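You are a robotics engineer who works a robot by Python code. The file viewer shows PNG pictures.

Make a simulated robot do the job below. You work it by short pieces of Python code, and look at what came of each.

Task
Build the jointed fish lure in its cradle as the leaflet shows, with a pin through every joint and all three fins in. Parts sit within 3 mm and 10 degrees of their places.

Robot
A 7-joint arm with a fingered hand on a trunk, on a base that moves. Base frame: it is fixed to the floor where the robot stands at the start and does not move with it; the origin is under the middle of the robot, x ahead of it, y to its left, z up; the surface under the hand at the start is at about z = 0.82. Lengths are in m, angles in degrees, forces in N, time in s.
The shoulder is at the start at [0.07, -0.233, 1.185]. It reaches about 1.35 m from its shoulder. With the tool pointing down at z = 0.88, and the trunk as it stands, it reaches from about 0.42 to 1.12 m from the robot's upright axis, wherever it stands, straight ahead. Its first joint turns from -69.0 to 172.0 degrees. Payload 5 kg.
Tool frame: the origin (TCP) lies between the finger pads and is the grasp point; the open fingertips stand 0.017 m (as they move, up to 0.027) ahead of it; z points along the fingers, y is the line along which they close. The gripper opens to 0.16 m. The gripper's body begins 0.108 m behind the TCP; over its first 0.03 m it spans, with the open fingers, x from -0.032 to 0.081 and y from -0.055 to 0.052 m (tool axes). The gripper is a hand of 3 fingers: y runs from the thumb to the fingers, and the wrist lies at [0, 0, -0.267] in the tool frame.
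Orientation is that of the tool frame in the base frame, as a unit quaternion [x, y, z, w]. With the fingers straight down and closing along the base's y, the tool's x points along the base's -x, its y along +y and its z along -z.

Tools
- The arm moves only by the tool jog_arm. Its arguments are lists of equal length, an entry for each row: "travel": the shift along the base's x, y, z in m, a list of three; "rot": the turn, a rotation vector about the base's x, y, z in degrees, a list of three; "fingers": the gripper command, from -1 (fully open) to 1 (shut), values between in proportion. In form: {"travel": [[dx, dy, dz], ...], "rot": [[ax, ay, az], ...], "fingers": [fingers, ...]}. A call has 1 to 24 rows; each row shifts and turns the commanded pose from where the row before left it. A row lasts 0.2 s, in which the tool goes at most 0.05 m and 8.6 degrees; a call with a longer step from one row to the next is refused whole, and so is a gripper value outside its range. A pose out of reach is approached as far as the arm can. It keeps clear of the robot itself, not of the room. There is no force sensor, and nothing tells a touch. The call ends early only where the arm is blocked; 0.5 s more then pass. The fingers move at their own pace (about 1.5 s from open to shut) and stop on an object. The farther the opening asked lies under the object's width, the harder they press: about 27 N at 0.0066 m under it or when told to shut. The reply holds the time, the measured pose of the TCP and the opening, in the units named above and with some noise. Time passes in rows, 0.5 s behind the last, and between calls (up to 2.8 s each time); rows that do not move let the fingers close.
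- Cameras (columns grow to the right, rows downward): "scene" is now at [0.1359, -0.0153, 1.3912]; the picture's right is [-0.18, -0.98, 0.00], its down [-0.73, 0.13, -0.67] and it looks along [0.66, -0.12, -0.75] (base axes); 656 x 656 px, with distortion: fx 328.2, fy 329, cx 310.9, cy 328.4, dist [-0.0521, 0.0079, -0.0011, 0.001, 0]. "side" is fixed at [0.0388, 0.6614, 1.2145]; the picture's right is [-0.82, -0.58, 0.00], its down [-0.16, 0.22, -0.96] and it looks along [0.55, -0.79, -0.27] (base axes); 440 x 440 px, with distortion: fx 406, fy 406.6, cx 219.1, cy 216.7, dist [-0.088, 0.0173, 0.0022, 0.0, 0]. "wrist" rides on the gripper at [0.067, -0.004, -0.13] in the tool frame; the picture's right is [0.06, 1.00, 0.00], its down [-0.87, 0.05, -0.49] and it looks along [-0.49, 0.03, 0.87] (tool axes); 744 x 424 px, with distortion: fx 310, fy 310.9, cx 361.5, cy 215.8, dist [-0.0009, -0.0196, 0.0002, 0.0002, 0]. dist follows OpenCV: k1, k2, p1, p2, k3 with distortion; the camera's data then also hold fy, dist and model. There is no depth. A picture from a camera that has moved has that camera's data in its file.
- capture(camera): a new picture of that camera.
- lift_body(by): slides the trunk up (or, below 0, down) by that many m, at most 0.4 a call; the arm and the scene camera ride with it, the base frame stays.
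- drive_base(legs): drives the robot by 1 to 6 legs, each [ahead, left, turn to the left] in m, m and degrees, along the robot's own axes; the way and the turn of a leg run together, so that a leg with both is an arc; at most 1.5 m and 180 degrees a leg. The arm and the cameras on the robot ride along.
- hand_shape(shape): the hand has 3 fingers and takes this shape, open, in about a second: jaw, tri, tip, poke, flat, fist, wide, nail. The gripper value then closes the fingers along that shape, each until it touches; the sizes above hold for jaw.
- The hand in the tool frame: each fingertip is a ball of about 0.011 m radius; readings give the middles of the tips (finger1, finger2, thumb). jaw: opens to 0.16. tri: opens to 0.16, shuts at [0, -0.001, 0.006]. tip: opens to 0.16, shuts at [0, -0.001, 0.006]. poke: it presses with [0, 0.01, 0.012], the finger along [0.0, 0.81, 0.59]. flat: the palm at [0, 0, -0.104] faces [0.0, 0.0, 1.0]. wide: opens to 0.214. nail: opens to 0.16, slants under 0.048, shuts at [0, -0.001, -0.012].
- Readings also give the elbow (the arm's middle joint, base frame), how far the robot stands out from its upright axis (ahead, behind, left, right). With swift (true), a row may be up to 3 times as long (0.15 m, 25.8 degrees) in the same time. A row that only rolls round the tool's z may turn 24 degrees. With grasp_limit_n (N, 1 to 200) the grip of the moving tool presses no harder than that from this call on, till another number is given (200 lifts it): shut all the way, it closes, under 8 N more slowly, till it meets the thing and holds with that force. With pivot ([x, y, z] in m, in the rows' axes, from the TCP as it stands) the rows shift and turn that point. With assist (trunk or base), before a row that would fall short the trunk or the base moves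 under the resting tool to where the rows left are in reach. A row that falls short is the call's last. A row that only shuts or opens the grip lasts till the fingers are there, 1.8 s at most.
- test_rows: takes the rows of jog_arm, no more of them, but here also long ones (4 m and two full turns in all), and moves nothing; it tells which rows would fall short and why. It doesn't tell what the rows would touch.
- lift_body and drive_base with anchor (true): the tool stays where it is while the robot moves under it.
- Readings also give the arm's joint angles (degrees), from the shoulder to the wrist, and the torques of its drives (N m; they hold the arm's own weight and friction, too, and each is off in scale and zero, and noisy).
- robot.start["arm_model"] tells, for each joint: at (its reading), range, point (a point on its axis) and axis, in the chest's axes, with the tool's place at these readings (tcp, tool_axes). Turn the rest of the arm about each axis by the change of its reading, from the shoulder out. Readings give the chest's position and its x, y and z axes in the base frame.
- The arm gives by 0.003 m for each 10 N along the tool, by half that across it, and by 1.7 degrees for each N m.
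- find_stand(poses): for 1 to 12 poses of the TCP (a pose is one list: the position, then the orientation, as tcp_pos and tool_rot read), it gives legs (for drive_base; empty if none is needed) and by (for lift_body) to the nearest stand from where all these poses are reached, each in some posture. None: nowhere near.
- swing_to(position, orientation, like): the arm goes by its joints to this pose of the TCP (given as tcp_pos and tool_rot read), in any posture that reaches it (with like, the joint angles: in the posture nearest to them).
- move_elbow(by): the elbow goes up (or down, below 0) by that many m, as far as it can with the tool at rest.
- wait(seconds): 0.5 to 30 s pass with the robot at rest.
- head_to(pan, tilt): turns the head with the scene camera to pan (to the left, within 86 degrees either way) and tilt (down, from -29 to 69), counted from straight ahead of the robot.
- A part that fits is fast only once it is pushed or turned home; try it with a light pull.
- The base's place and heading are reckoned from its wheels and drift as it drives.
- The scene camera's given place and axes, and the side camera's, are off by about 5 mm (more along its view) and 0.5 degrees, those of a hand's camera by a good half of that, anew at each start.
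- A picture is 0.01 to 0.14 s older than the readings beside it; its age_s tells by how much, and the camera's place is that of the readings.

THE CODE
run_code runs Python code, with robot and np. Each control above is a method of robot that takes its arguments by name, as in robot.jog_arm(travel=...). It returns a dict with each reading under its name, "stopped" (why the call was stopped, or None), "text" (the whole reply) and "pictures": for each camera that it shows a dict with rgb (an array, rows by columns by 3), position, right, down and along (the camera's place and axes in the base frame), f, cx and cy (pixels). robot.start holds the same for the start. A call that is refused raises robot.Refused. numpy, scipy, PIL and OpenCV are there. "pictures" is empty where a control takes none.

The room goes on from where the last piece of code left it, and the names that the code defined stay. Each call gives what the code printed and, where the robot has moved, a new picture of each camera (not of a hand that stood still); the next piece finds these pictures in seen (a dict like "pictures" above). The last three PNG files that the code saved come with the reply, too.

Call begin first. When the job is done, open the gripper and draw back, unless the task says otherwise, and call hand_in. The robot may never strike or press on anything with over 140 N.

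Request:
begin()

```text
The code runs in /workdir/runs/start0.
clock: 0.0
tcp_pos: [0.6018, 0.2891, 1.1246]
tool_rot: [0.001, 1.0, 0.0, -0.001]
grip_width: 0.16
shape: jaw
fingertips: [[0.0151, 0.0896, 0.0065], [-0.015, 0.09, 0.0068], [0.0002, -0.0919, 0.0052]]
joint angles: [123.6, -5.5, -92.9, 89.7, -83.7, 33.3, 96.2]
joint torques: [44.86, 11.98, 6.43, -1.74, 0.36, 0.5, 0.13]
elbow: [0.5337, -0.1436, 1.491]
trunk travel left (down, up): [-0.575, 0.365]
robot x, y, heading: [-0.0004, 0.0011, 0.0]
stands out: [0.658, 0.28, 0.391, 0.309]
chest position: [0.0048, -0.0001, 1.1847]
chest axes: [[1.0, 0.0, -0.0043], [0.0, 1.0, 0.0005], [0.0043, -0.0005, 1.0]]
head pan, tilt: [-10.4, 47.9]
at 0 s; pictures: scene, wrist, side
```

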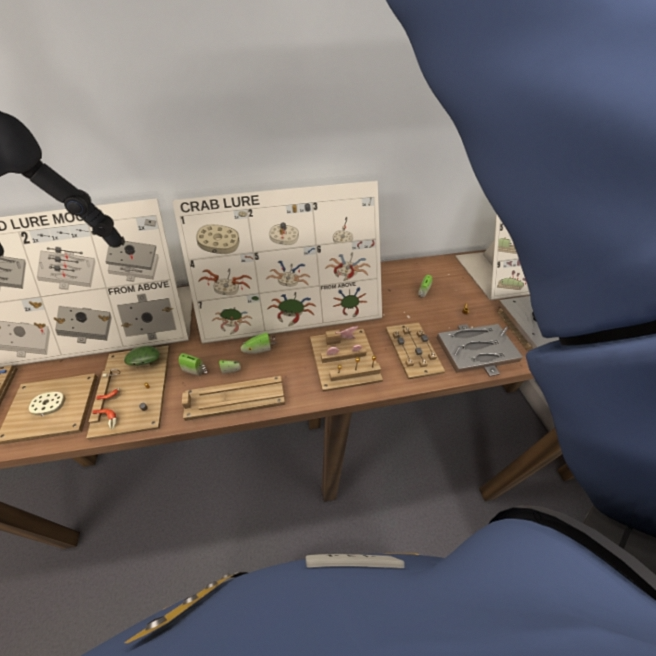

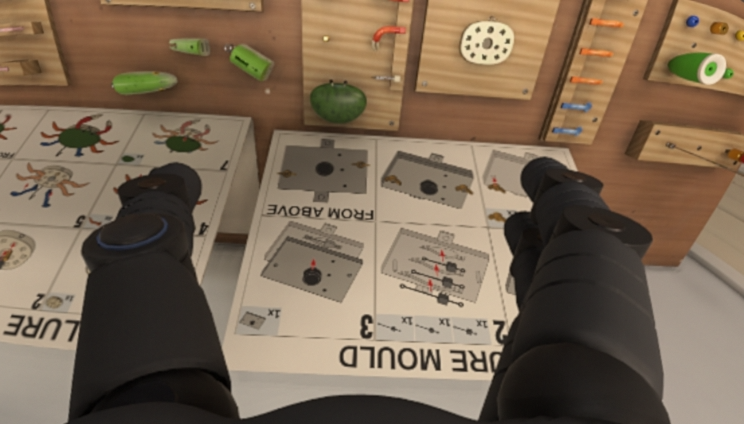

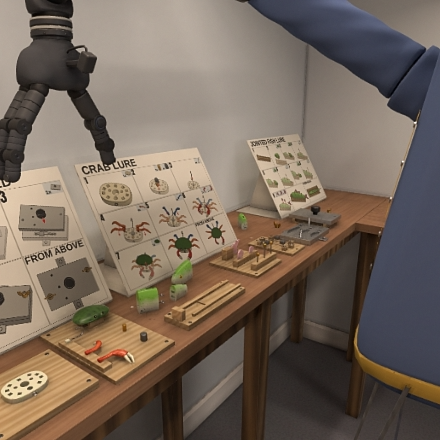

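```python
import json
s=robot.start
for k,v in s.items():
    if k!='pictures':
        print(k, ':', v if k!='text' else '')
for c,p in s['pictures'].items():
    print(c,{k:(v if k!='rgb' else v.shape) for k,v in p.items()})
print([m for m in dir(robot) if not m.startswith('_')])
import os; print(os.getcwd(), os.listdir('.'))
```

```text
stopped : None
text : 
clock : 0.0
tcp_pos : [0.6018, 0.2891, 1.1246]
tool_rot : [0.001, 1.0, 0.0, -0.001]
grip_width : 0.16
shape : jaw
fingertips : [[0.0151, 0.0896, 0.0065], [-0.015, 0.09, 0.0068], [0.0002, -0.0919, 0.0052]]
joint angles : [123.6, -5.5, -92.9, 89.7, -83.7, 33.3, 96.2]
joint torques : [44.86, 11.98, 6.43, -1.74, 0.36, 0.5, 0.13]
elbow : [0.5337, -0.1436, 1.491]
trunk travel left (down, up) : [-0.575, 0.365]
robot x, y, heading : [-0.0004, 0.0011, 0.0]
stands out : [0.658, 0.28, 0.391, 0.309]
chest position : [0.0048, -0.0001, 1.1847]
chest axes : [[1.0, 0.0, -0.0043], [0.0, 1.0, 0.0005], [0.0043, -0.0005, 1.0]]
head pan, tilt : [-10.4, 47.9]
arm_model : {'at': [123.63, -5.53, -92.9, 89.7, -83.69, 33.3, 96.22], 'range': [[-66.0, 170.0], [-23.0, 147.0], [-147.0, 147.0], [2.0, 144.0], [-84.0, 84.0], [-115.0, 115.0], [-172.0, 172.0]], 'point': [[0.0649, -0.1447, 0.0009], [0.0649, -0.2326, 0.0009], [0.2041, -0.2163, 0.0944], [0.5271, -0.1409, 0.3089], [0.5382, 0.2844, 0.2903], [0.5902, 0.2899, 0.2119], [0.5906, 0.2899, 0.1569]], 'axis': [[0.0, -1.0, 0.0005], [0.5574, -0.0004, -0.8302], [0.8264, 0.0966, 0.5548], [-0.5607, 0.0508, 0.8264], [0.8266, 0.0913, 0.5553], [-0.1086, 0.9941, -0.0018], [0.0076, -0.001, -1.0]], 'slides': [False, False, False, False, False, False, False], 'tcp': [0.5922, 0.2897, -0.0548], 'tool_axes': [[-1.0, -0.0003, -0.0076], [-0.0003, 1.0, -0.001], [0.0076, -0.001, -1.0]]}
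scene {'position': array([ 0.1359, -0.0153,  1.3912]), 'right': array([-1.798e-01, -9.837e-01,  3.000e-04]), 'down': array([-0.7333,  0.1338, -0.6666]), 'along': array([ 0.6557, -0.12  , -0.7454]), 'f': 328.2, 'cx': 310.9, 'cy': 328.4, 'fy': 329.0, 'dist': array([-0.0521,  0.0079, -0.0011,  0.001 ,  0.    ]), 'model': 'radial', 'age_s': 0.032, 'rgb': (656, 656, 3)}
wrist {'position': array([0.5354, 0.2835, 1.2545]), 'right': array([-6.470e-02,  9.979e-01,  8.000e-04]), 'down': array([0.8691, 0.056 , 0.4916]), 'along': array([ 0.4905,  0.0324, -0.8708]), 'f': 310.0, 'cx': 361.5, 'cy': 215.8, 'fy': 310.9, 'dist': array([-0.0009, -0.0196,  0.0002,  0.0002,  0.    ]), 'model': 'radial', 'age_s': 0.055, 'rgb': (424, 744, 3)}
side {'position': array([0.0388, 0.6614, 1.2145]), 'right': array([-0.818 , -0.5752,  0.    ]), 'down': array([-0.1573,  0.2237, -0.9619]), 'along': array([ 0.5532, -0.7869, -0.2734]), 'f': 406.0, 'cx': 219.1, 'cy': 216.7, 'fy': 406.6, 'dist': array([-0.088 ,  0.0173,  0.0022,  0.    ,  0.    ]), 'model': 'radial', 'age_s': 0.071, 'rgb': (440, 440, 3)}
['Refused', 'start']
/workdir/runs/start0 ['now.json', '.link', '.new', '.mark', '.shown', 'printed.txt', 'pics']
at 0 s; pictures: none, as the robot has not moved
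```

```python
import cv2, numpy as np
from PIL import Image
from scipy.spatial.transform import Rotation as Rot
np.set_printoptions(precision=4, suppress=True, linewidth=160)
def Kof(p): return np.array([[p['f'],0,p['cx']],[0,p.get('fy',p['f']),p['cy']],[0,0,1.]])
def Rof(p):
    R=np.array([p['right'],p['down'],p['along']],float)
    u,_,vt=np.linalg.svd(R); return u@vt
def ray(p,uv):
    n=cv2.undistortPoints(np.array(uv,float).reshape(-1,1,2),Kof(p),np.array(p['dist'],float)).reshape(-1,2)
    d=np.c_[n,np.ones(len(n))]@Rof(p)
    return d/np.linalg.norm(d,axis=1,keepdims=True)
def onz(p,uv,z):
    d=ray(p,uv); o=np.array(p['position'])
    r=o+d*((z-o[2])/d[:,2])[:,None]
    return r[0] if np.ndim(uv)==1 else r
def proj(p,X):
    X=np.array(X,float); one=X.ndim==1
    Xc=(X.reshape(-1,3)-p['position'])@Rof(p).T
    uv,_=cv2.projectPoints(Xc,np.zeros(3),np.zeros(3),Kof(p),np.array(p['dist'],float))
    uv=uv.reshape(-1,2)
    return uv[0] if one else uv
def tri(obs):
    A=np.zeros((3,3));b=np.zeros(3)
    for p,uv in obs:
        d=ray(p,uv)[0];M=np.eye(3)-np.outer(d,d);A+=M;b+=M@p['position']
    X=np.linalg.solve(A,b)
    return X,[float(np.linalg.norm(proj(p,X)-uv).round(1)) for p,uv in obs]
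def crop(p,box,s,name,grid=0,rot=False):
    im=p['rgb'] if isinstance(p,dict) else p
    x0,y0,x1,y1=[int(v) for v in box]
    x0=max(0,x0);y0=max(0,y0);x1=min(im.shape[1],x1);y1=min(im.shape[0],y1)
    c=cv2.resize(im[y0:y1,x0:x1],None,fx=s,fy=s,interpolation=cv2.INTER_CUBIC)
    if rot: c=np.ascontiguousarray(c[::-1,::-1])
    if grid:
        for x in range((x0//grid+1)*grid,x1,grid):
            X=int((x-x0+.5)*s); cv2.line(c,(X,0),(X,8),(255,255,0),1); cv2.putText(c,str(x),(X-12,20),0,0.4,(255,255,0),1)
            for y in range((y0//grid+1)*grid,y1,grid):
                Y=int((y-y0+.5)*s); cv2.circle(c,(X,Y),1,(0,255,255),-1)
        for y in range((y0//grid+1)*grid,y1,grid):
            Y=int((y-y0+.5)*s); cv2.line(c,(0,Y),(8,Y),(255,255,0),1); cv2.putText(c,str(y),(10,Y+4),0,0.4,(255,255,0),1)
    if name: Image.fromarray(c).save(name)
    return c
P0=robot.start['pictures']
crop(P0['scene'],(160,240,560,440),3,'a.png',20)
crop(P0['side'],(120,120,380,340),4,'b.png',20)
for n,uv in dict(cradleL=(184,405),cradleR=(284,390),head=(257,343),seg=(192,364),seg2=(230,367),tail=(425,287),tray=(345,358),edge1=(200,428),edge2=(520,380),leaf=(492,299)).items():
    print(n,onz(P0['scene'],uv,0.82))
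```

```text
cradleL [0.4859 0.1724 0.82  ]
cradleR [ 0.4854 -0.0245  0.82  ]
head [0.6169 0.0199 0.82  ]
seg [0.5835 0.1621 0.82  ]
seg2 [0.5613 0.0813 0.82  ]
tail [ 0.7283 -0.4309  0.82  ]
tray [ 0.5408 -0.1644  0.82  ]
edge1 [0.432  0.1396 0.82  ]
edge2 [ 0.418 -0.51   0.82 ]
leaf [ 0.654  -0.5845  0.82  ]
at 0 s; pictures: a.png, b.png
```

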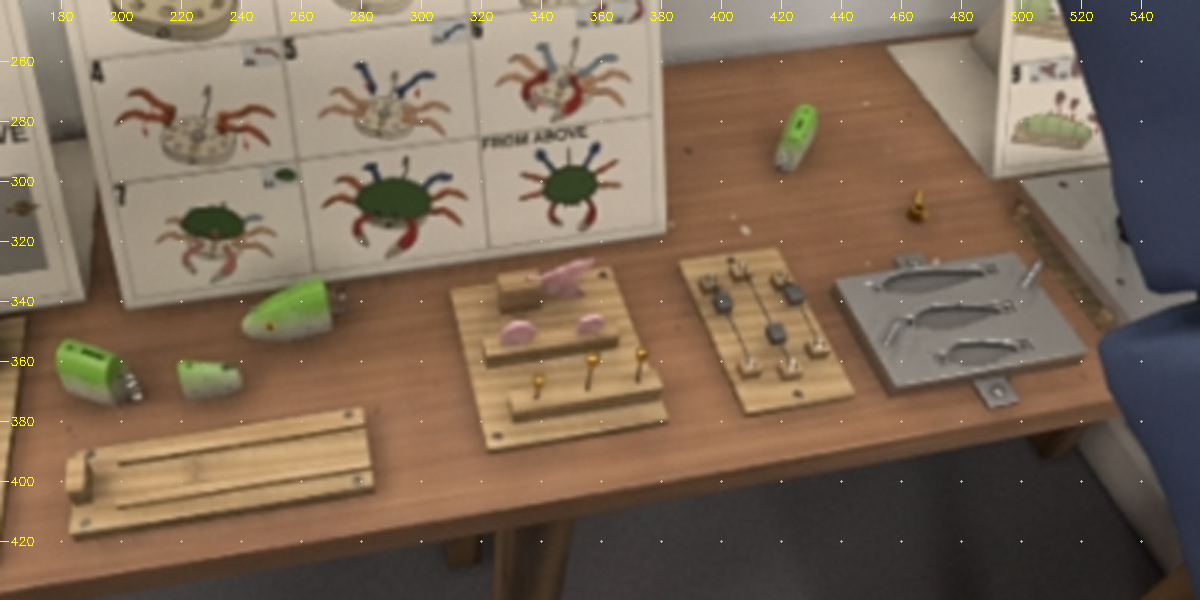

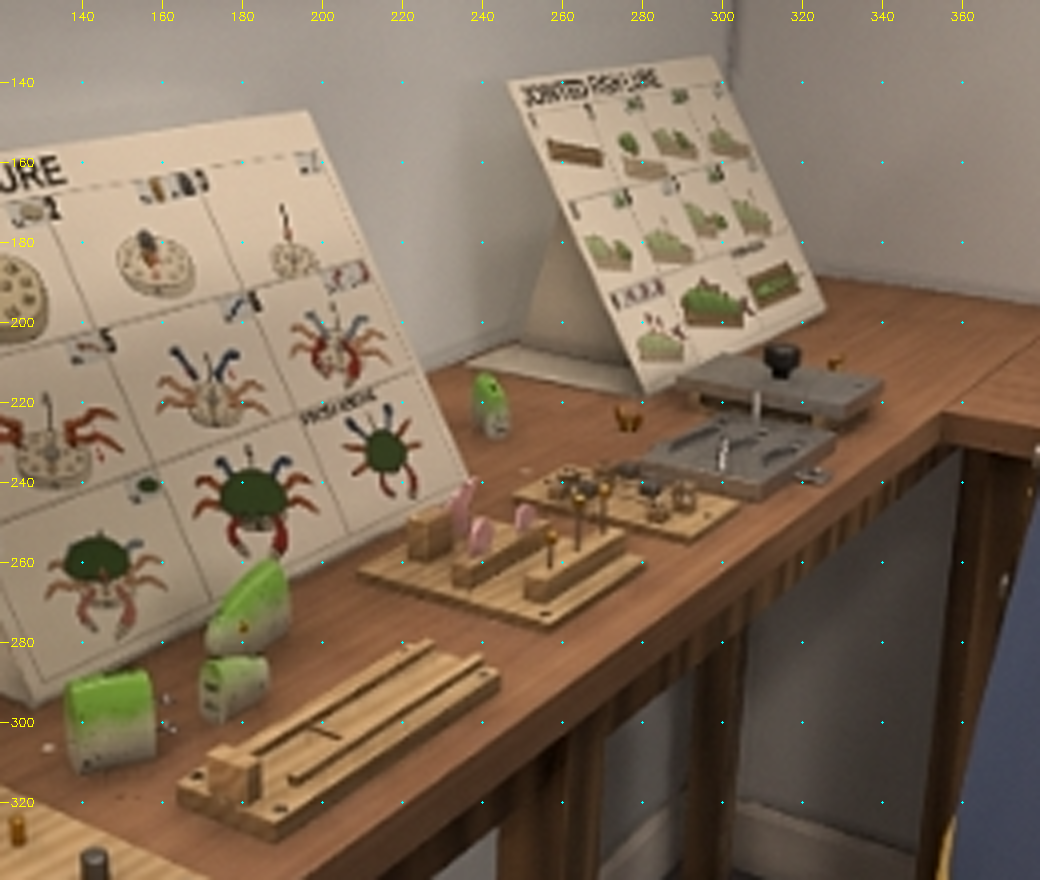

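```python
S,D=P0['scene'],P0['side']
print('crab TR',tri([(S,(379,181)),(D,(196.5,147))]))
print('crab TL',tri([(S,(174,200)),(D,(75,163))]))
print('crab BR',tri([(S,(381.5,317)),(D,(236.5,239))]))
print('crab BL',tri([(S,(201,342)),(D,(128,296))]))
print('fish BL',tri([(S,(491.5,298.5)),(D,(280.5,217))]))
print('fish BR',onz(D,(326,197),0.82))
print('cradle corner',tri([(S,(283.5,400)),(D,(244,288))]))
print(robot.test_rows(travel=[[-0.08,0,0],[0,-1.0,0]],rot=[[0,0,0],[0,0,0]],fingers=[-1,-1])['text'])
```

```text
crab TR (array([ 0.7822, -0.2792,  1.0878]), [0.8, 0.5])
crab TL (array([0.781 , 0.1393, 1.0895]), [1.0, 0.8])
crab BR (array([ 0.6355, -0.2763,  0.8313]), [0.5, 0.4])
crab BL (array([0.6372, 0.1435, 0.8245]), [0.4, 0.4])
fish BL (array([ 0.6484, -0.5775,  0.8265]), [0.5, 0.4])
fish BR [ 0.6385 -0.9947  0.82  ]
cradle corner (array([ 0.4553, -0.0211,  0.8296]), [1.1, 1.0])
would fall short: row 2 (row 2: joint 1, 3, 5 at its end (1 is at the shoulder); short by 0.271 m and 0.0 degrees; another posture of the arm reaches the last pose; with assist the robot looks for a place from which the rows are in reach)
fingertips at the last pose, as now bent (base frame): [[0.506, -0.621, 1.118], [0.536, -0.621, 1.118], [0.521, -0.803, 1.12]]
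at 0 s; pictures: scene, wrist, side
```

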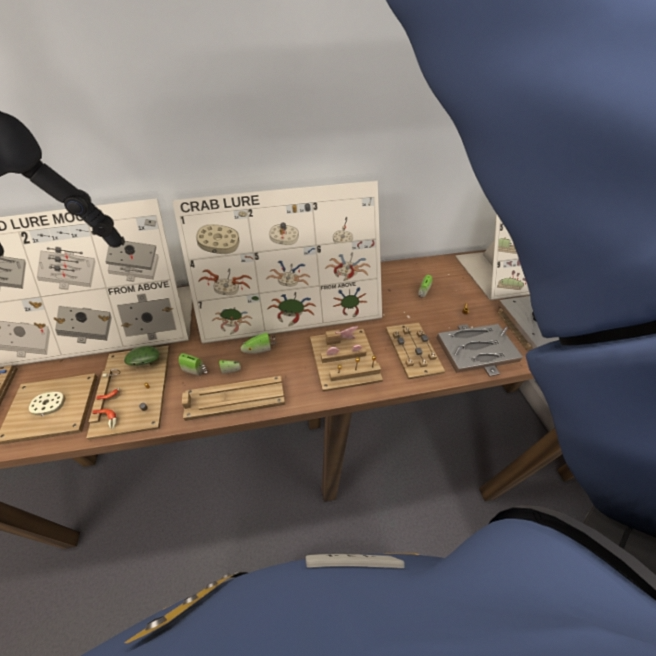

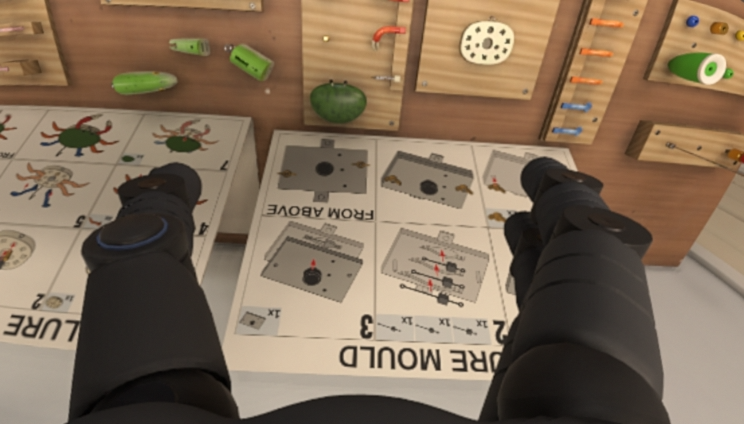

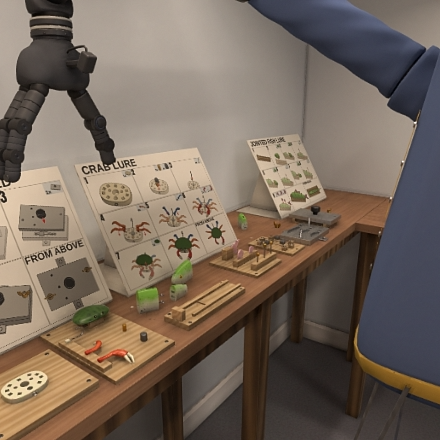

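```python
AM=robot.start['arm_model']
ST=dict(robot.start)
CMD=dict(p=np.array(ST['tcp_pos']),R=Rot.from_quat(ST['tool_rot']),g=-1.0)
DOWN=Rot.from_quat([0,1,0,0])
def ori(yaw=0,pitch=0,roll=0):
    # pitch>0: fingers lean toward +x (of the yawed frame)
    return Rot.from_euler('z',yaw,degrees=True)*Rot.from_euler('y',-pitch,degrees=True)*Rot.from_euler('x',roll,degrees=True)*DOWN
def upd(r):
    for k,v in r.items():
        if k not in('pictures',): ST[k]=v
    return r
def show(r=None):
    r=r or ST
    R=Rot.from_quat(r['tool_rot'])
    print('t',r['clock'],'tcp',r['tcp_pos'],'ypr',(R*DOWN.inv()).as_euler('ZYX',degrees=True).round(1)*[1,-1,1],'w',r['grip_width'],'stop',r['stopped'],'q',r['joint angles'])
def rows_to(p,R,g,step=0.04,astep=7,p0=None,R0=None):
    p0=CMD['p'] if p0 is None else p0; R0=CMD['R'] if R0 is None else R0
    d=np.array(p,float)-p0; rv=(R*R0.inv()).as_rotvec(degrees=True)
    n=int(max(1,np.ceil(np.linalg.norm(d)/step),np.ceil(np.linalg.norm(rv)/astep)))
    return [(d/n).tolist()]*n,[(rv/n).tolist()]*n,[float(g)]*n
def test(p,R=None):
    R=CMD['R'] if R is None else R
    d=np.array(p,float)-CMD['p']; rv=(R*CMD['R'].inv()).as_rotvec(degrees=True)
    return robot.test_rows(travel=[d.tolist()],rot=[rv.tolist()],fingers=[CMD['g']])['text']
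def fk(q):
    Rr=Rot.from_matrix(np.array(AM['tool_axes']).T); p=np.array(AM['tcp']); el=np.array(AM['point'][3])
    for i in range(6,-1,-1):
        r=Rot.from_rotvec(np.array(AM['axis'][i])/np.linalg.norm(AM['axis'][i])*np.radians(q[i]-AM['at'][i])); c=np.array(AM['point'][i])
        p=c+r.apply(p-c); Rr=r*Rr
        if i<3: el=c+r.apply(el-c)
    return p,Rr,el
print(fk(ST['joint angles'])[0]+ST['chest position'])
for p,R in [((0.5,0.1,1.05),ori()),((0.5,0.05,0.95),ori()),((0.5,-0.17,0.95),ori()),((0.5,-0.45,1.1),ori()),((0.55,-0.78,1.1),ori(0,30)),((0.7,-0.43,0.9),ori())]:
    print(p,test(p,R))
print(robot.find_stand(poses=[[0.55,-0.78,1.05]+list(ori(0,30).as_quat())])['text'])
```

```text
[0.5972 0.2893 1.1298]
(0.5, 0.1, 1.05) every row is in reach
fingertips at the last pose, as now bent (base frame): [[0.484, 0.19, 1.044], [0.514, 0.19, 1.044], [0.499, 0.008, 1.046]]
(0.5, 0.05, 0.95) every row is in reach
fingertips at the last pose, as now bent (base frame): [[0.484, 0.14, 0.944], [0.514, 0.14, 0.944], [0.499, -0.042, 0.946]]
(0.5, -0.17, 0.95) every row is in reach
fingertips at the last pose, as now bent (base frame): [[0.484, -0.08, 0.944], [0.514, -0.08, 0.944], [0.499, -0.262, 0.946]]
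(0.5, -0.45, 1.1) would fall short: row 1 (row 1: joint 1, 3, 5 at its end (1 is at the shoulder); short by 0.012 m and 0.0 degrees; another posture of the arm reaches the last pose; with assist the robot looks for a place from which the rows are in reach)
fingertips at the last pose, as now bent (base frame): [[0.484, -0.36, 1.094], [0.514, -0.36, 1.094], [0.499, -0.542, 1.096]]
(0.55, -0.78, 1.1) would fall short: row 1 (row 1: joint 1, 5 at its end (1 is at the shoulder); short by 0.313 m and 9.0 degrees; another posture of the arm reaches the last pose; with assist the robot looks for a place from which the rows are in reach)
fingertips at the last pose, as now bent (base frame): [[0.539, -0.69, 1.087], [0.565, -0.69, 1.102], [0.552, -0.872, 1.096]]
(0.7, -0.43, 0.9) every row is in reach
fingertips at the last pose, as now bent (base frame): [[0.684, -0.34, 0.894], [0.714, -0.34, 0.894], [0.699, -0.522, 0.896]]
legs: []
by: 0.0
at 0 s; pictures: scene, wrist, side
```

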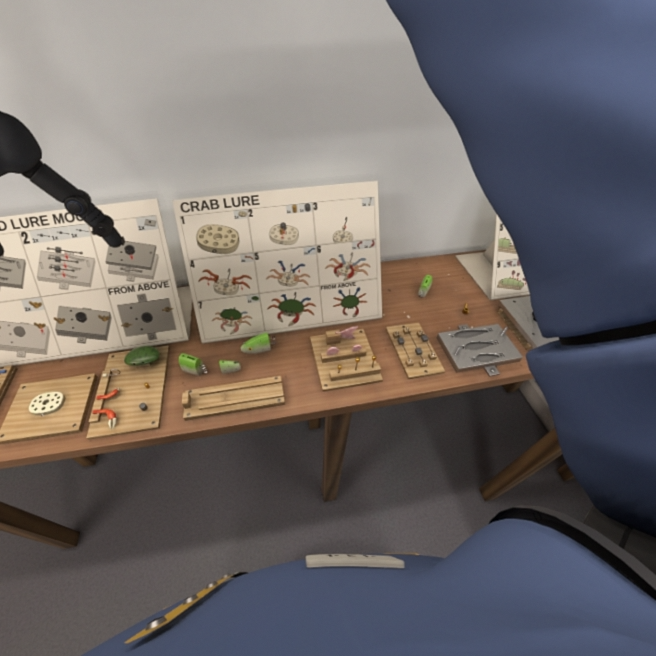

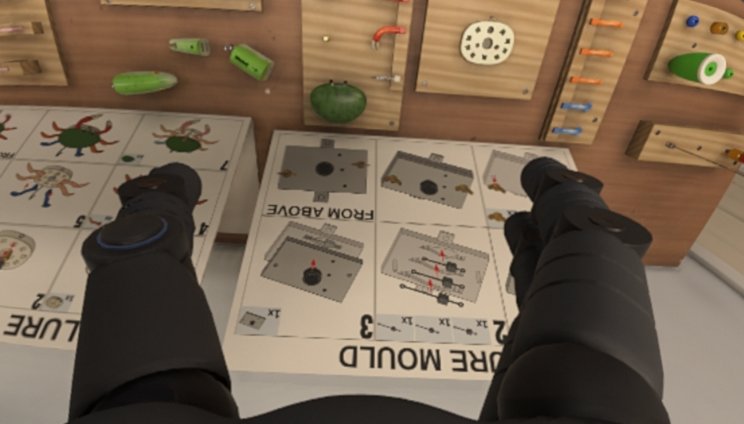

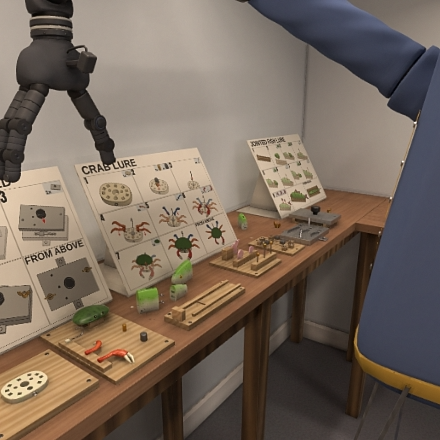

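```python
from scipy.optimize import least_squares
RNG=np.array(AM['range'])
AX=np.array(AM['axis']);AX/=np.linalg.norm(AX,axis=1,keepdims=True);PT=np.array(AM['point']);AT=np.array(AM['at'])
def rod(a,t):
    K=np.array([[0,-a[2],a[1]],[a[2],0,-a[0]],[-a[1],a[0],0]]);return np.eye(3)+np.sin(t)*K+(1-np.cos(t))*K@K
def fk(q):
    Rr=np.array(AM['tool_axes']).T; p=np.array(AM['tcp']); el=PT[3].copy()
    for i in range(6,-1,-1):
        r=rod(AX[i],np.radians(q[i]-AT[i])); c=PT[i]
        p=c+r@(p-c); Rr=r@Rr
        if i<3: el=c+r@(el-c)
    return p,Rr,el
def iks(p,R,chest,n=12,seed=0):
    rs=np.random.RandomState(seed);out=[]
    mid=RNG.mean(1);half=(RNG[:,1]-RNG[:,0])/2
    def f(q):
        a,b,_=fk(q)
        return np.r_[(a+chest-p)*100,Rot.from_matrix(b@R.as_matrix().T).as_rotvec()*30,0.1*((q-mid)/half)**3]
    for i in range(n):
        s=least_squares(f,mid+half*rs.uniform(-.8,.8,7),bounds=(RNG[:,0],RNG[:,1]),max_nfev=80)
        if np.linalg.norm(s.fun[:6])<0.1 and not any(np.abs(s.x-o).max()<8 for o in out): out.append(s.x)
    return out
for dz in (0,0.15,0.3):
    ch=np.array([0.005,0,1.185+dz])
    print('dz',dz)
    for p,R in [((0.55,-0.78,1.05),ori(0,30)),((0.49,0.08,0.87),ori(0)),((0.49,0.08,0.87),ori(90)),((0.49,0.08,0.87),ori(-90)),((0.53,-0.17,0.87),ori(90)),((0.53,-0.17,0.87),ori(-90)),((0.7,-0.43,0.86),ori(-20))]:
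        for q in iks(np.array(p),R,ch,6): print('  ',p,(R*DOWN.inv()).as_euler('ZYX',degrees=True).round(),q.round(),(fk(q)[2]+ch).round(2))
```

```text
dz 0
   (0.55, -0.78, 1.05) [  0. -30.   0.] [ 37. 119. -41. 112. -50.  16.  15.] [-0.06 -0.74  1.4 ]
   (0.49, 0.08, 0.87) [0. 0. 0.] [ 117.    9. -112.  129.  -60.   11.  117.] [ 0.57 -0.29  1.43]
   (0.49, 0.08, 0.87) [90.  0.  0.] [ 117.    9. -112.  129.  -60.   11.   27.] [ 0.57 -0.29  1.43]
   (0.49, 0.08, 0.87) [-90.   0.   0.] [ 119.    9. -114.  129.  -58.   11. -153.] [ 0.57 -0.28  1.44]
   (0.53, -0.17, 0.87) [90.  0.  0.] [-54. 145.  50. 137. -57.   8.   3.] [ 0.47 -0.53  1.45]
   (0.53, -0.17, 0.87) [90.  0.  0.] [ 119.   39. -121.  136.  -66.    8.    3.] [ 0.48 -0.56  1.4 ]
   (0.7, -0.43, 0.86) [-20.   0.   0.] [ 119.   56. -127.  109.  -73.   11.   69.] [ 0.37 -0.68  1.33]
   (0.7, -0.43, 0.86) [-20.   0.   0.] [124. -14. 135. 111.  47.  20. 109.] [ 0.54 -0.12  1.48]
dz 0.15
   (0.55, -0.78, 1.05) [  0. -30.   0.] [ 42. 112. -57. 113. -42.   5.  12.] [-0.04 -0.76  1.49]
   (0.55, -0.78, 1.05) [  0. -30.   0.] [ 26. 117. -51. 114. -30.   7.  15.] [-0.01 -0.74  1.56]
   (0.55, -0.78, 1.05) [  0. -30.   0.] [133.  24. 115. 112.  58.   1.  47.] [ 0.45 -0.49  1.67]
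   (0.49, 0.08, 0.87) [0. 0. 0.] [ 102.    7. -118.  124.  -62.   -4.  113.] [ 0.62 -0.27  1.43]
   (0.49, 0.08, 0.87) [-90.   0.   0.] [ 104.    6. -120.  124.  -59.   -4. -156.] [ 0.62 -0.26  1.45]
   (0.53, -0.17, 0.87) [90.  0.  0.] [ 101.   38. -122.  131.  -65.   -9.   -1.] [ 0.52 -0.56  1.41]
   (0.7, -0.43, 0.86) [-20.   0.   0.] [  99.   58. -118.  105.  -69.   -0.   66.] [ 0.4  -0.69  1.37]
   (0.7, -0.43, 0.86) [-20.   0.   0.] [110. -14. 136. 107.  46.   9. 112.] [ 0.6  -0.13  1.5 ]
dz 0.3
   (0.55, -0.78, 1.05) [  0. -30.   0.] [ 30. 107. -64. 110. -25.  -1.   9.] [ 0.02 -0.78  1.61]
   (0.55, -0.78, 1.05) [  0. -30.   0.] [119.  31. 125. 108.  57. -10.  44.] [ 0.49 -0.55  1.7 ]
   (0.49, 0.08, 0.87) [0. 0. 0.] [  85.    8. -120.  115.  -64.  -17.  104.] [ 0.63 -0.28  1.42]
   (0.49, 0.08, 0.87) [90.  0.  0.] [  85.    8. -120.  115.  -63.  -17.   14.] [ 0.63 -0.28  1.42]
   (0.49, 0.08, 0.87) [-90.   0.   0.] [  88.    6. -124.  115.  -59.  -15. -164.] [ 0.63 -0.26  1.45]
   (0.53, -0.17, 0.87) [90.  0.  0.] [  82.   39. -118.  121.  -64.  -21.  -11.] [ 0.52 -0.56  1.41]
   (0.7, -0.43, 0.86) [-20.   0.   0.] [  75.   56. -102.   96.  -66.  -10.   58.] [ 0.4  -0.68  1.39]
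   (0.7, -0.43, 0.86) [-20.   0.   0.] [ 93. -15. 130.  98.  51.  -2. 120.] [ 0.62 -0.11  1.49]
at 0 s; pictures: none, as the robot has not moved
```

```python
import pickle, time
PICS={}
def sync():
    CMD['p']=np.array(ST['tcp_pos']);CMD['R']=Rot.from_quat(ST['tool_rot'])
def jog(T,Rv,G,**kw):
    r=None
    for i in range(0,len(T),24):
        r=upd(robot.jog_arm(travel=T[i:i+24],rot=Rv[i:i+24],fingers=G[i:i+24],**kw))
        for t,v in zip(T[i:i+24],Rv[i:i+24]):
            CMD['p']=CMD['p']+np.array(t);CMD['R']=Rot.from_rotvec(v,degrees=True)*CMD['R']
        CMD['g']=G[i:i+24][-1]
        if r['stopped']:
            print('STOPPED',r['text']);sync();raise RuntimeError('stopped')
    return r
def go(p=None,R=None,g=None,step=0.04,astep=7,hold=0,**kw):
    p=CMD['p'] if p is None else np.array(p,float); R=CMD['R'] if R is None else R; g=CMD['g'] if g is None else g
    T,Rv,G=rows_to(p,R,g,step,astep)
    T=T+[[0,0,0]]*hold;Rv=Rv+[[0,0,0]]*hold;G=G+[float(g)]*hold
    return jog(T,Rv,G,**kw)
def cap(cam='wrist',name=None):
    r=robot.capture(camera=cam); p=r['pictures'][cam]
    if 'tcp_pos' in r: upd(r)
    p['tcp']=np.array(ST['tcp_pos']);p['quat']=np.array(ST['tool_rot']);p['tips']=np.array(ST['fingertips']);p['cmdp']=CMD['p'].copy();p['cmdq']=CMD['R'].as_quat()
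    if name: PICS[name]=p
    return p
r=upd(robot.lift_body(by=0.2,anchor=True)); print(r['text']); sync()
r=go((0.5,0.08,1.05),ori()); print(r['text']); print(r['pictures'].keys())
r=robot.capture(camera='wrist'); print(r['text'], r.keys())
```

```text
clock: 3.5
tcp_pos: [0.6031, 0.2879, 1.1238]
tool_rot: [0.001, 1.0, 0.0, -0.001]
grip_width: 0.16
shape: jaw
fingertips: [[0.0151, 0.0896, 0.0065], [-0.015, 0.09, 0.0068], [0.0002, -0.0919, 0.0052]]
joint angles: [110.8, -6.5, -100.4, 96.3, -75.0, 19.1, 103.3]
joint torques: [49.43, 7.86, 7.11, -0.69, 0.18, 0.67, -0.09]
elbow: [0.5901, -0.1313, 1.5722]
trunk travel left (down, up): [-0.775, 0.165]
robot x, y, heading: [-0.0004, 0.0011, 0.0]
stands out: [0.682, 0.28, 0.391, 0.31]
chest position: [0.0065, -0.0013, 1.3817]
chest axes: [[1.0, 0.0, -0.0045], [0.0, 1.0, 0.0004], [0.0045, -0.0004, 1.0]]
head pan, tilt: [-10.4, 47.9]
clock: 6.0
tcp_pos: [0.4958, 0.0823, 1.0505]
tool_rot: [0.001, 1.0, 0.0, -0.001]
grip_width: 0.1601
shape: jaw
fingertips: [[0.0153, 0.09, 0.0061], [-0.0148, 0.0903, 0.0058], [0.0002, -0.0919, 0.0052]]
joint angles: [112.3, 9.9, -109.1, 128.1, -65.0, 8.2, 116.4]
joint torques: [44.7, -0.56, 5.04, 2.05, 0.29, 0.75, -0.08]
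elbow: [0.5904, -0.2959, 1.5856]
joints allow a turn about the tool's z of: [50.0, -290.0]
trunk travel left (down, up): [-0.775, 0.165]
robot x, y, heading: [-0.0004, 0.0011, 0.0]
stands out: [0.691, 0.28, 0.28, 0.393]
chest position: [0.006, -0.0021, 1.3849]
chest axes: [[1.0, -0.0001, -0.0042], [0.0001, 1.0, 0.0018], [0.0042, -0.0018, 1.0]]
head pan, tilt: [-10.4, 47.9]
dict_keys([])
taken dict_keys(['stopped', 'text', 'taken', 'pictures'])
at 6 s; pictures: scene, wrist, side
```

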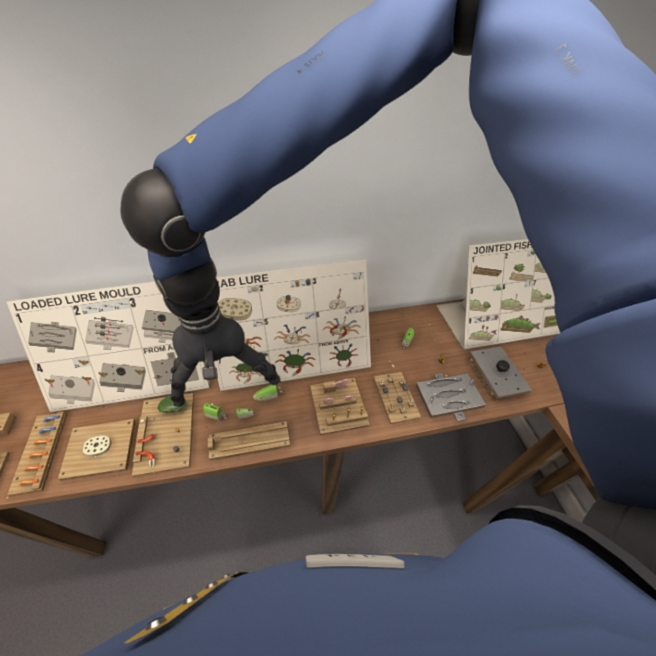

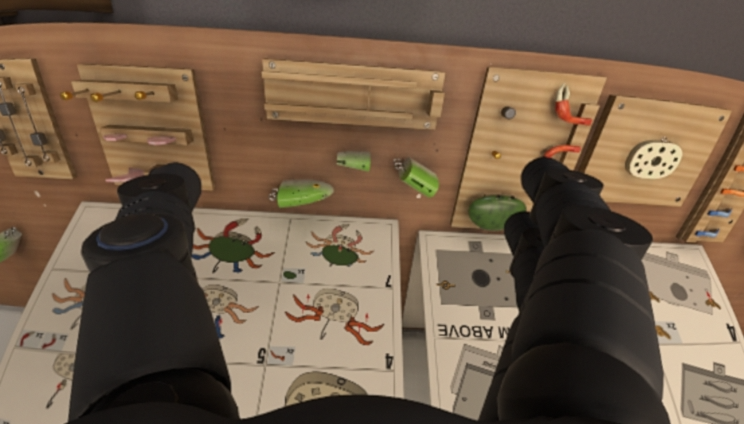

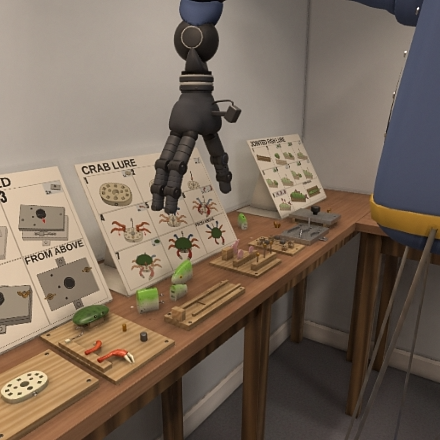

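```python
PICS['o1']=cap()
for i in range(5):
    r=upd(robot.wait(seconds=0.5)); show(r); print(fk(r['joint angles'])[0]@np.array(r['chest axes'])+r['chest position'], r['chest position'])
print(robot.test_rows(travel=[[0,-0.4,0.02],[0.08,-0.46,-0.02]],rot=[[0,0,0],[0,-30,0]],fingers=[-1,-1])['text'])
```

```text
t 6.5 tcp [0.4963, 0.0823, 1.0505] ypr [-0.1 -0.1  0.1] w 0.1601 stop None q [112.2, 9.9, -109.1, 128.1, -65.0, 8.2, 116.3]
[0.4925 0.082  1.0529] [0.0061, -0.0022, 1.3849]
t 7.0 tcp [0.4963, 0.0823, 1.0504] ypr [-0.1 -0.1  0.1] w 0.1601 stop None q [112.2, 9.9, -109.1, 128.1, -65.0, 8.2, 116.3]
[0.4925 0.082  1.0529] [0.0061, -0.0022, 1.3849]
t 7.5 tcp [0.4963, 0.0824, 1.0505] ypr [-0.1 -0.1  0.1] w 0.1601 stop None q [112.2, 9.9, -109.1, 128.1, -65.0, 8.2, 116.3]
[0.4925 0.082  1.0529] [0.0061, -0.0022, 1.3849]
t 8.1 tcp [0.4963, 0.0823, 1.0505] ypr [-0.1 -0.1  0.1] w 0.1601 stop None q [112.3, 9.9, -109.1, 128.1, -65.0, 8.2, 116.3]
[0.4931 0.082  1.0536] [0.0061, -0.0022, 1.3849]
t 8.6 tcp [0.4963, 0.0823, 1.0505] ypr [-0.1 -0.1  0.1] w 0.1601 stop None q [112.2, 9.9, -109.1, 128.1, -65.0, 8.2, 116.3]
[0.4925 0.082  1.0529] [0.0061, -0.0022, 1.3849]
every row is in reach
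fingertips at the last pose, as now bent (base frame): [[0.568, -0.689, 1.039], [0.594, -0.689, 1.054], [0.581, -0.871, 1.048]]
at 9 s; pictures: scene, wrist, side
```

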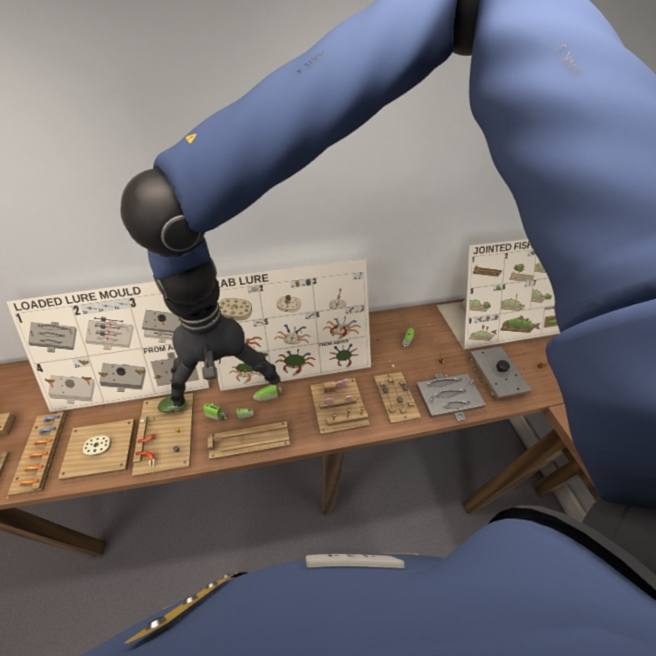

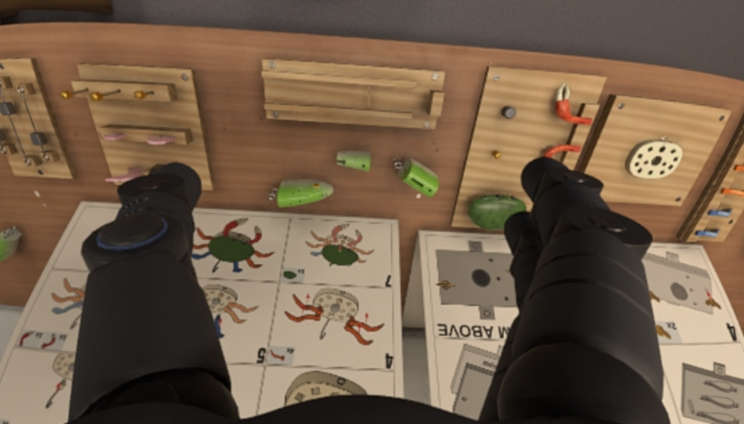

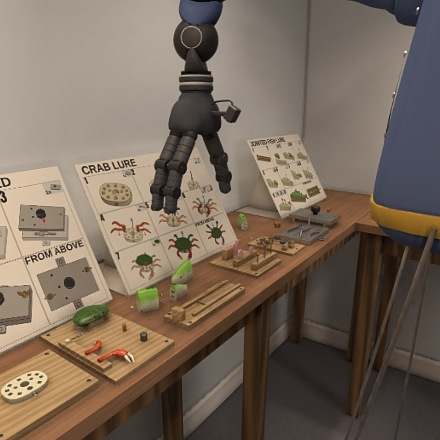

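```python
r=go((0.5,-0.17,1.05)); show(r); PICS['o2']=cap()
r=go((0.5,-0.32,1.07)); show(r)
r=go((0.56,-0.78,1.04),ori(0,25)); show(r); print(r['elbow'])
p=cap(name='leaf1'); crop(p,(0,0,744,424),2,'a.png',rot=True)
```

```text
t 10.5 tcp [0.499, -0.1661, 1.0503] ypr [-0.1 -0.2  0.1] w 0.1601 stop None q [116.4, 38.7, -118.4, 140.6, -67.5, 4.6, 97.7]
t 12.4 tcp [0.4976, -0.3201, 1.0709] ypr [-0.1 -0.1  0.1] w 0.1601 stop None q [124.5, 58.9, -124.6, 140.8, -74.4, 7.5, 77.6]
t 15.4 tcp [0.5566, -0.7804, 1.0403] ypr [ 0.2 24.8 -0.1] w 0.1601 stop None q [121.0, 105.0, -113.6, 108.9, -73.7, -7.4, 2.8]
[-0.0216, -0.7854, 1.3141]
at 15 s; pictures: scene, wrist, side, a.png
```

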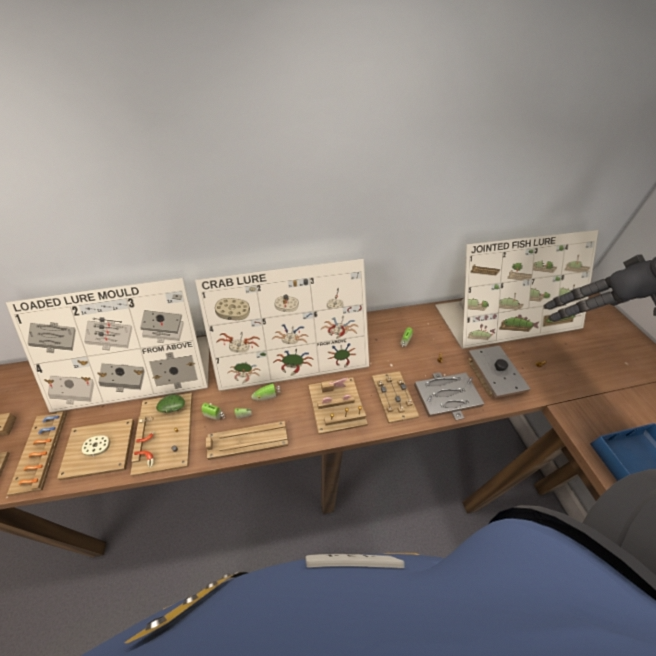

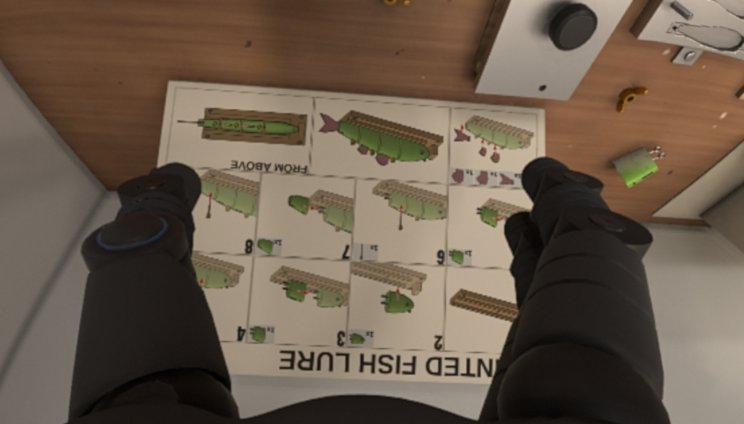

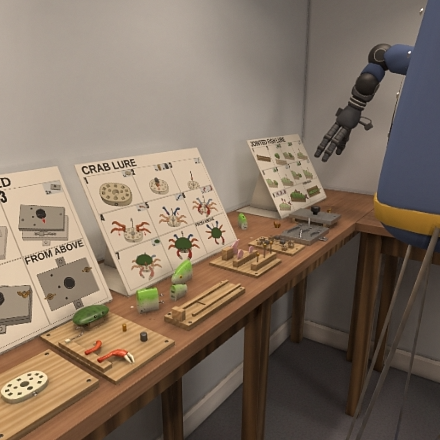

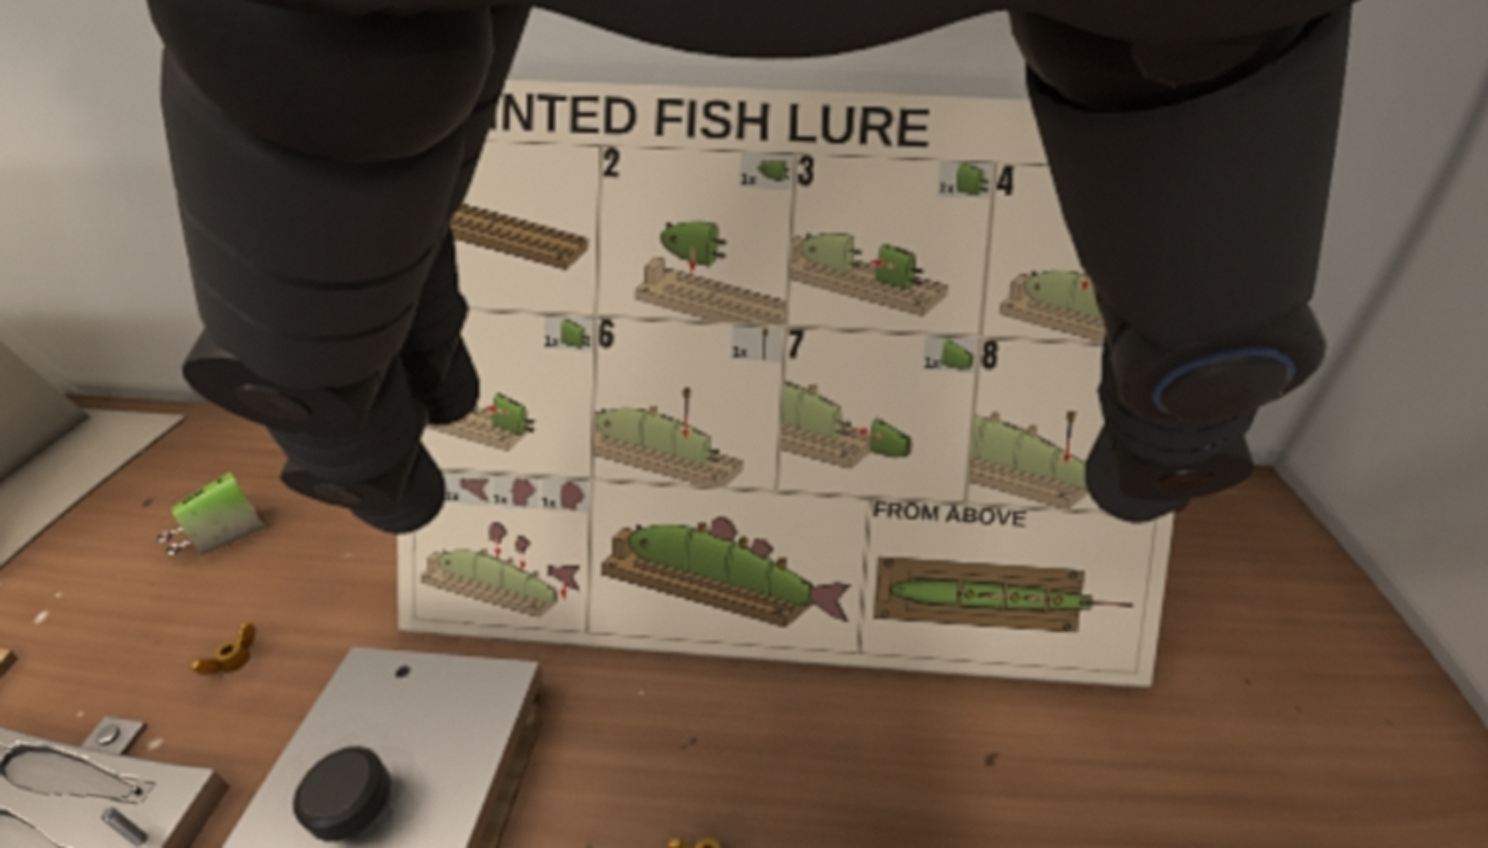

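```python
def rect(p,yc,name=None,s=3600,y0=-0.57,y1=-1.01):
    o=np.array([0.645,0,0.825]);u=np.array([0.483,0,0.876])
    ys=np.arange(y0,y1,-1/s);hs=np.arange(0.31,-0.01,-1/s)
    X=o+hs[:,None,None]*u+ys[None,:,None]*np.array([0,1,0])
    uv=proj(p,X.reshape(-1,3)).reshape(len(hs),len(ys),2).astype(np.float32)
    im=cv2.remap(p['rgb'],uv[...,0],uv[...,1],cv2.INTER_CUBIC)
    if name: Image.fromarray(im).save(name)
    return im
for i,y in enumerate((-0.88,-0.78,-0.68)):
    r=go((0.655,y,1.0),ori(0,25)); show(r)
    p=cap(name='leafb%d'%i); crop(p,(120,0,620,424),3,'abc'[i]+'.png',rot=True)
```

```text
t 17.3 tcp [0.6525, -0.8789, 1.0013] ypr [ 0.3 25.2 -0.4] w 0.1601 stop None q [116.8, 93.5, -120.9, 88.3, -60.5, 0.3, -5.5]
t 18.5 tcp [0.6534, -0.7798, 0.9995] ypr [ 0.3 25.2 -0.4] w 0.1601 stop None q [116.2, 93.9, -120.3, 100.8, -61.0, -5.9, 5.0]
t 20.2 tcp [0.6534, -0.6777, 1.0008] ypr [ 0.3 25.2 -0.4] w 0.1601 stop None q [112.5, 91.8, -118.2, 111.5, -60.9, -11.3, 16.5]
at 20 s; pictures: scene, wrist, side, a.png, b.png, c.png
```

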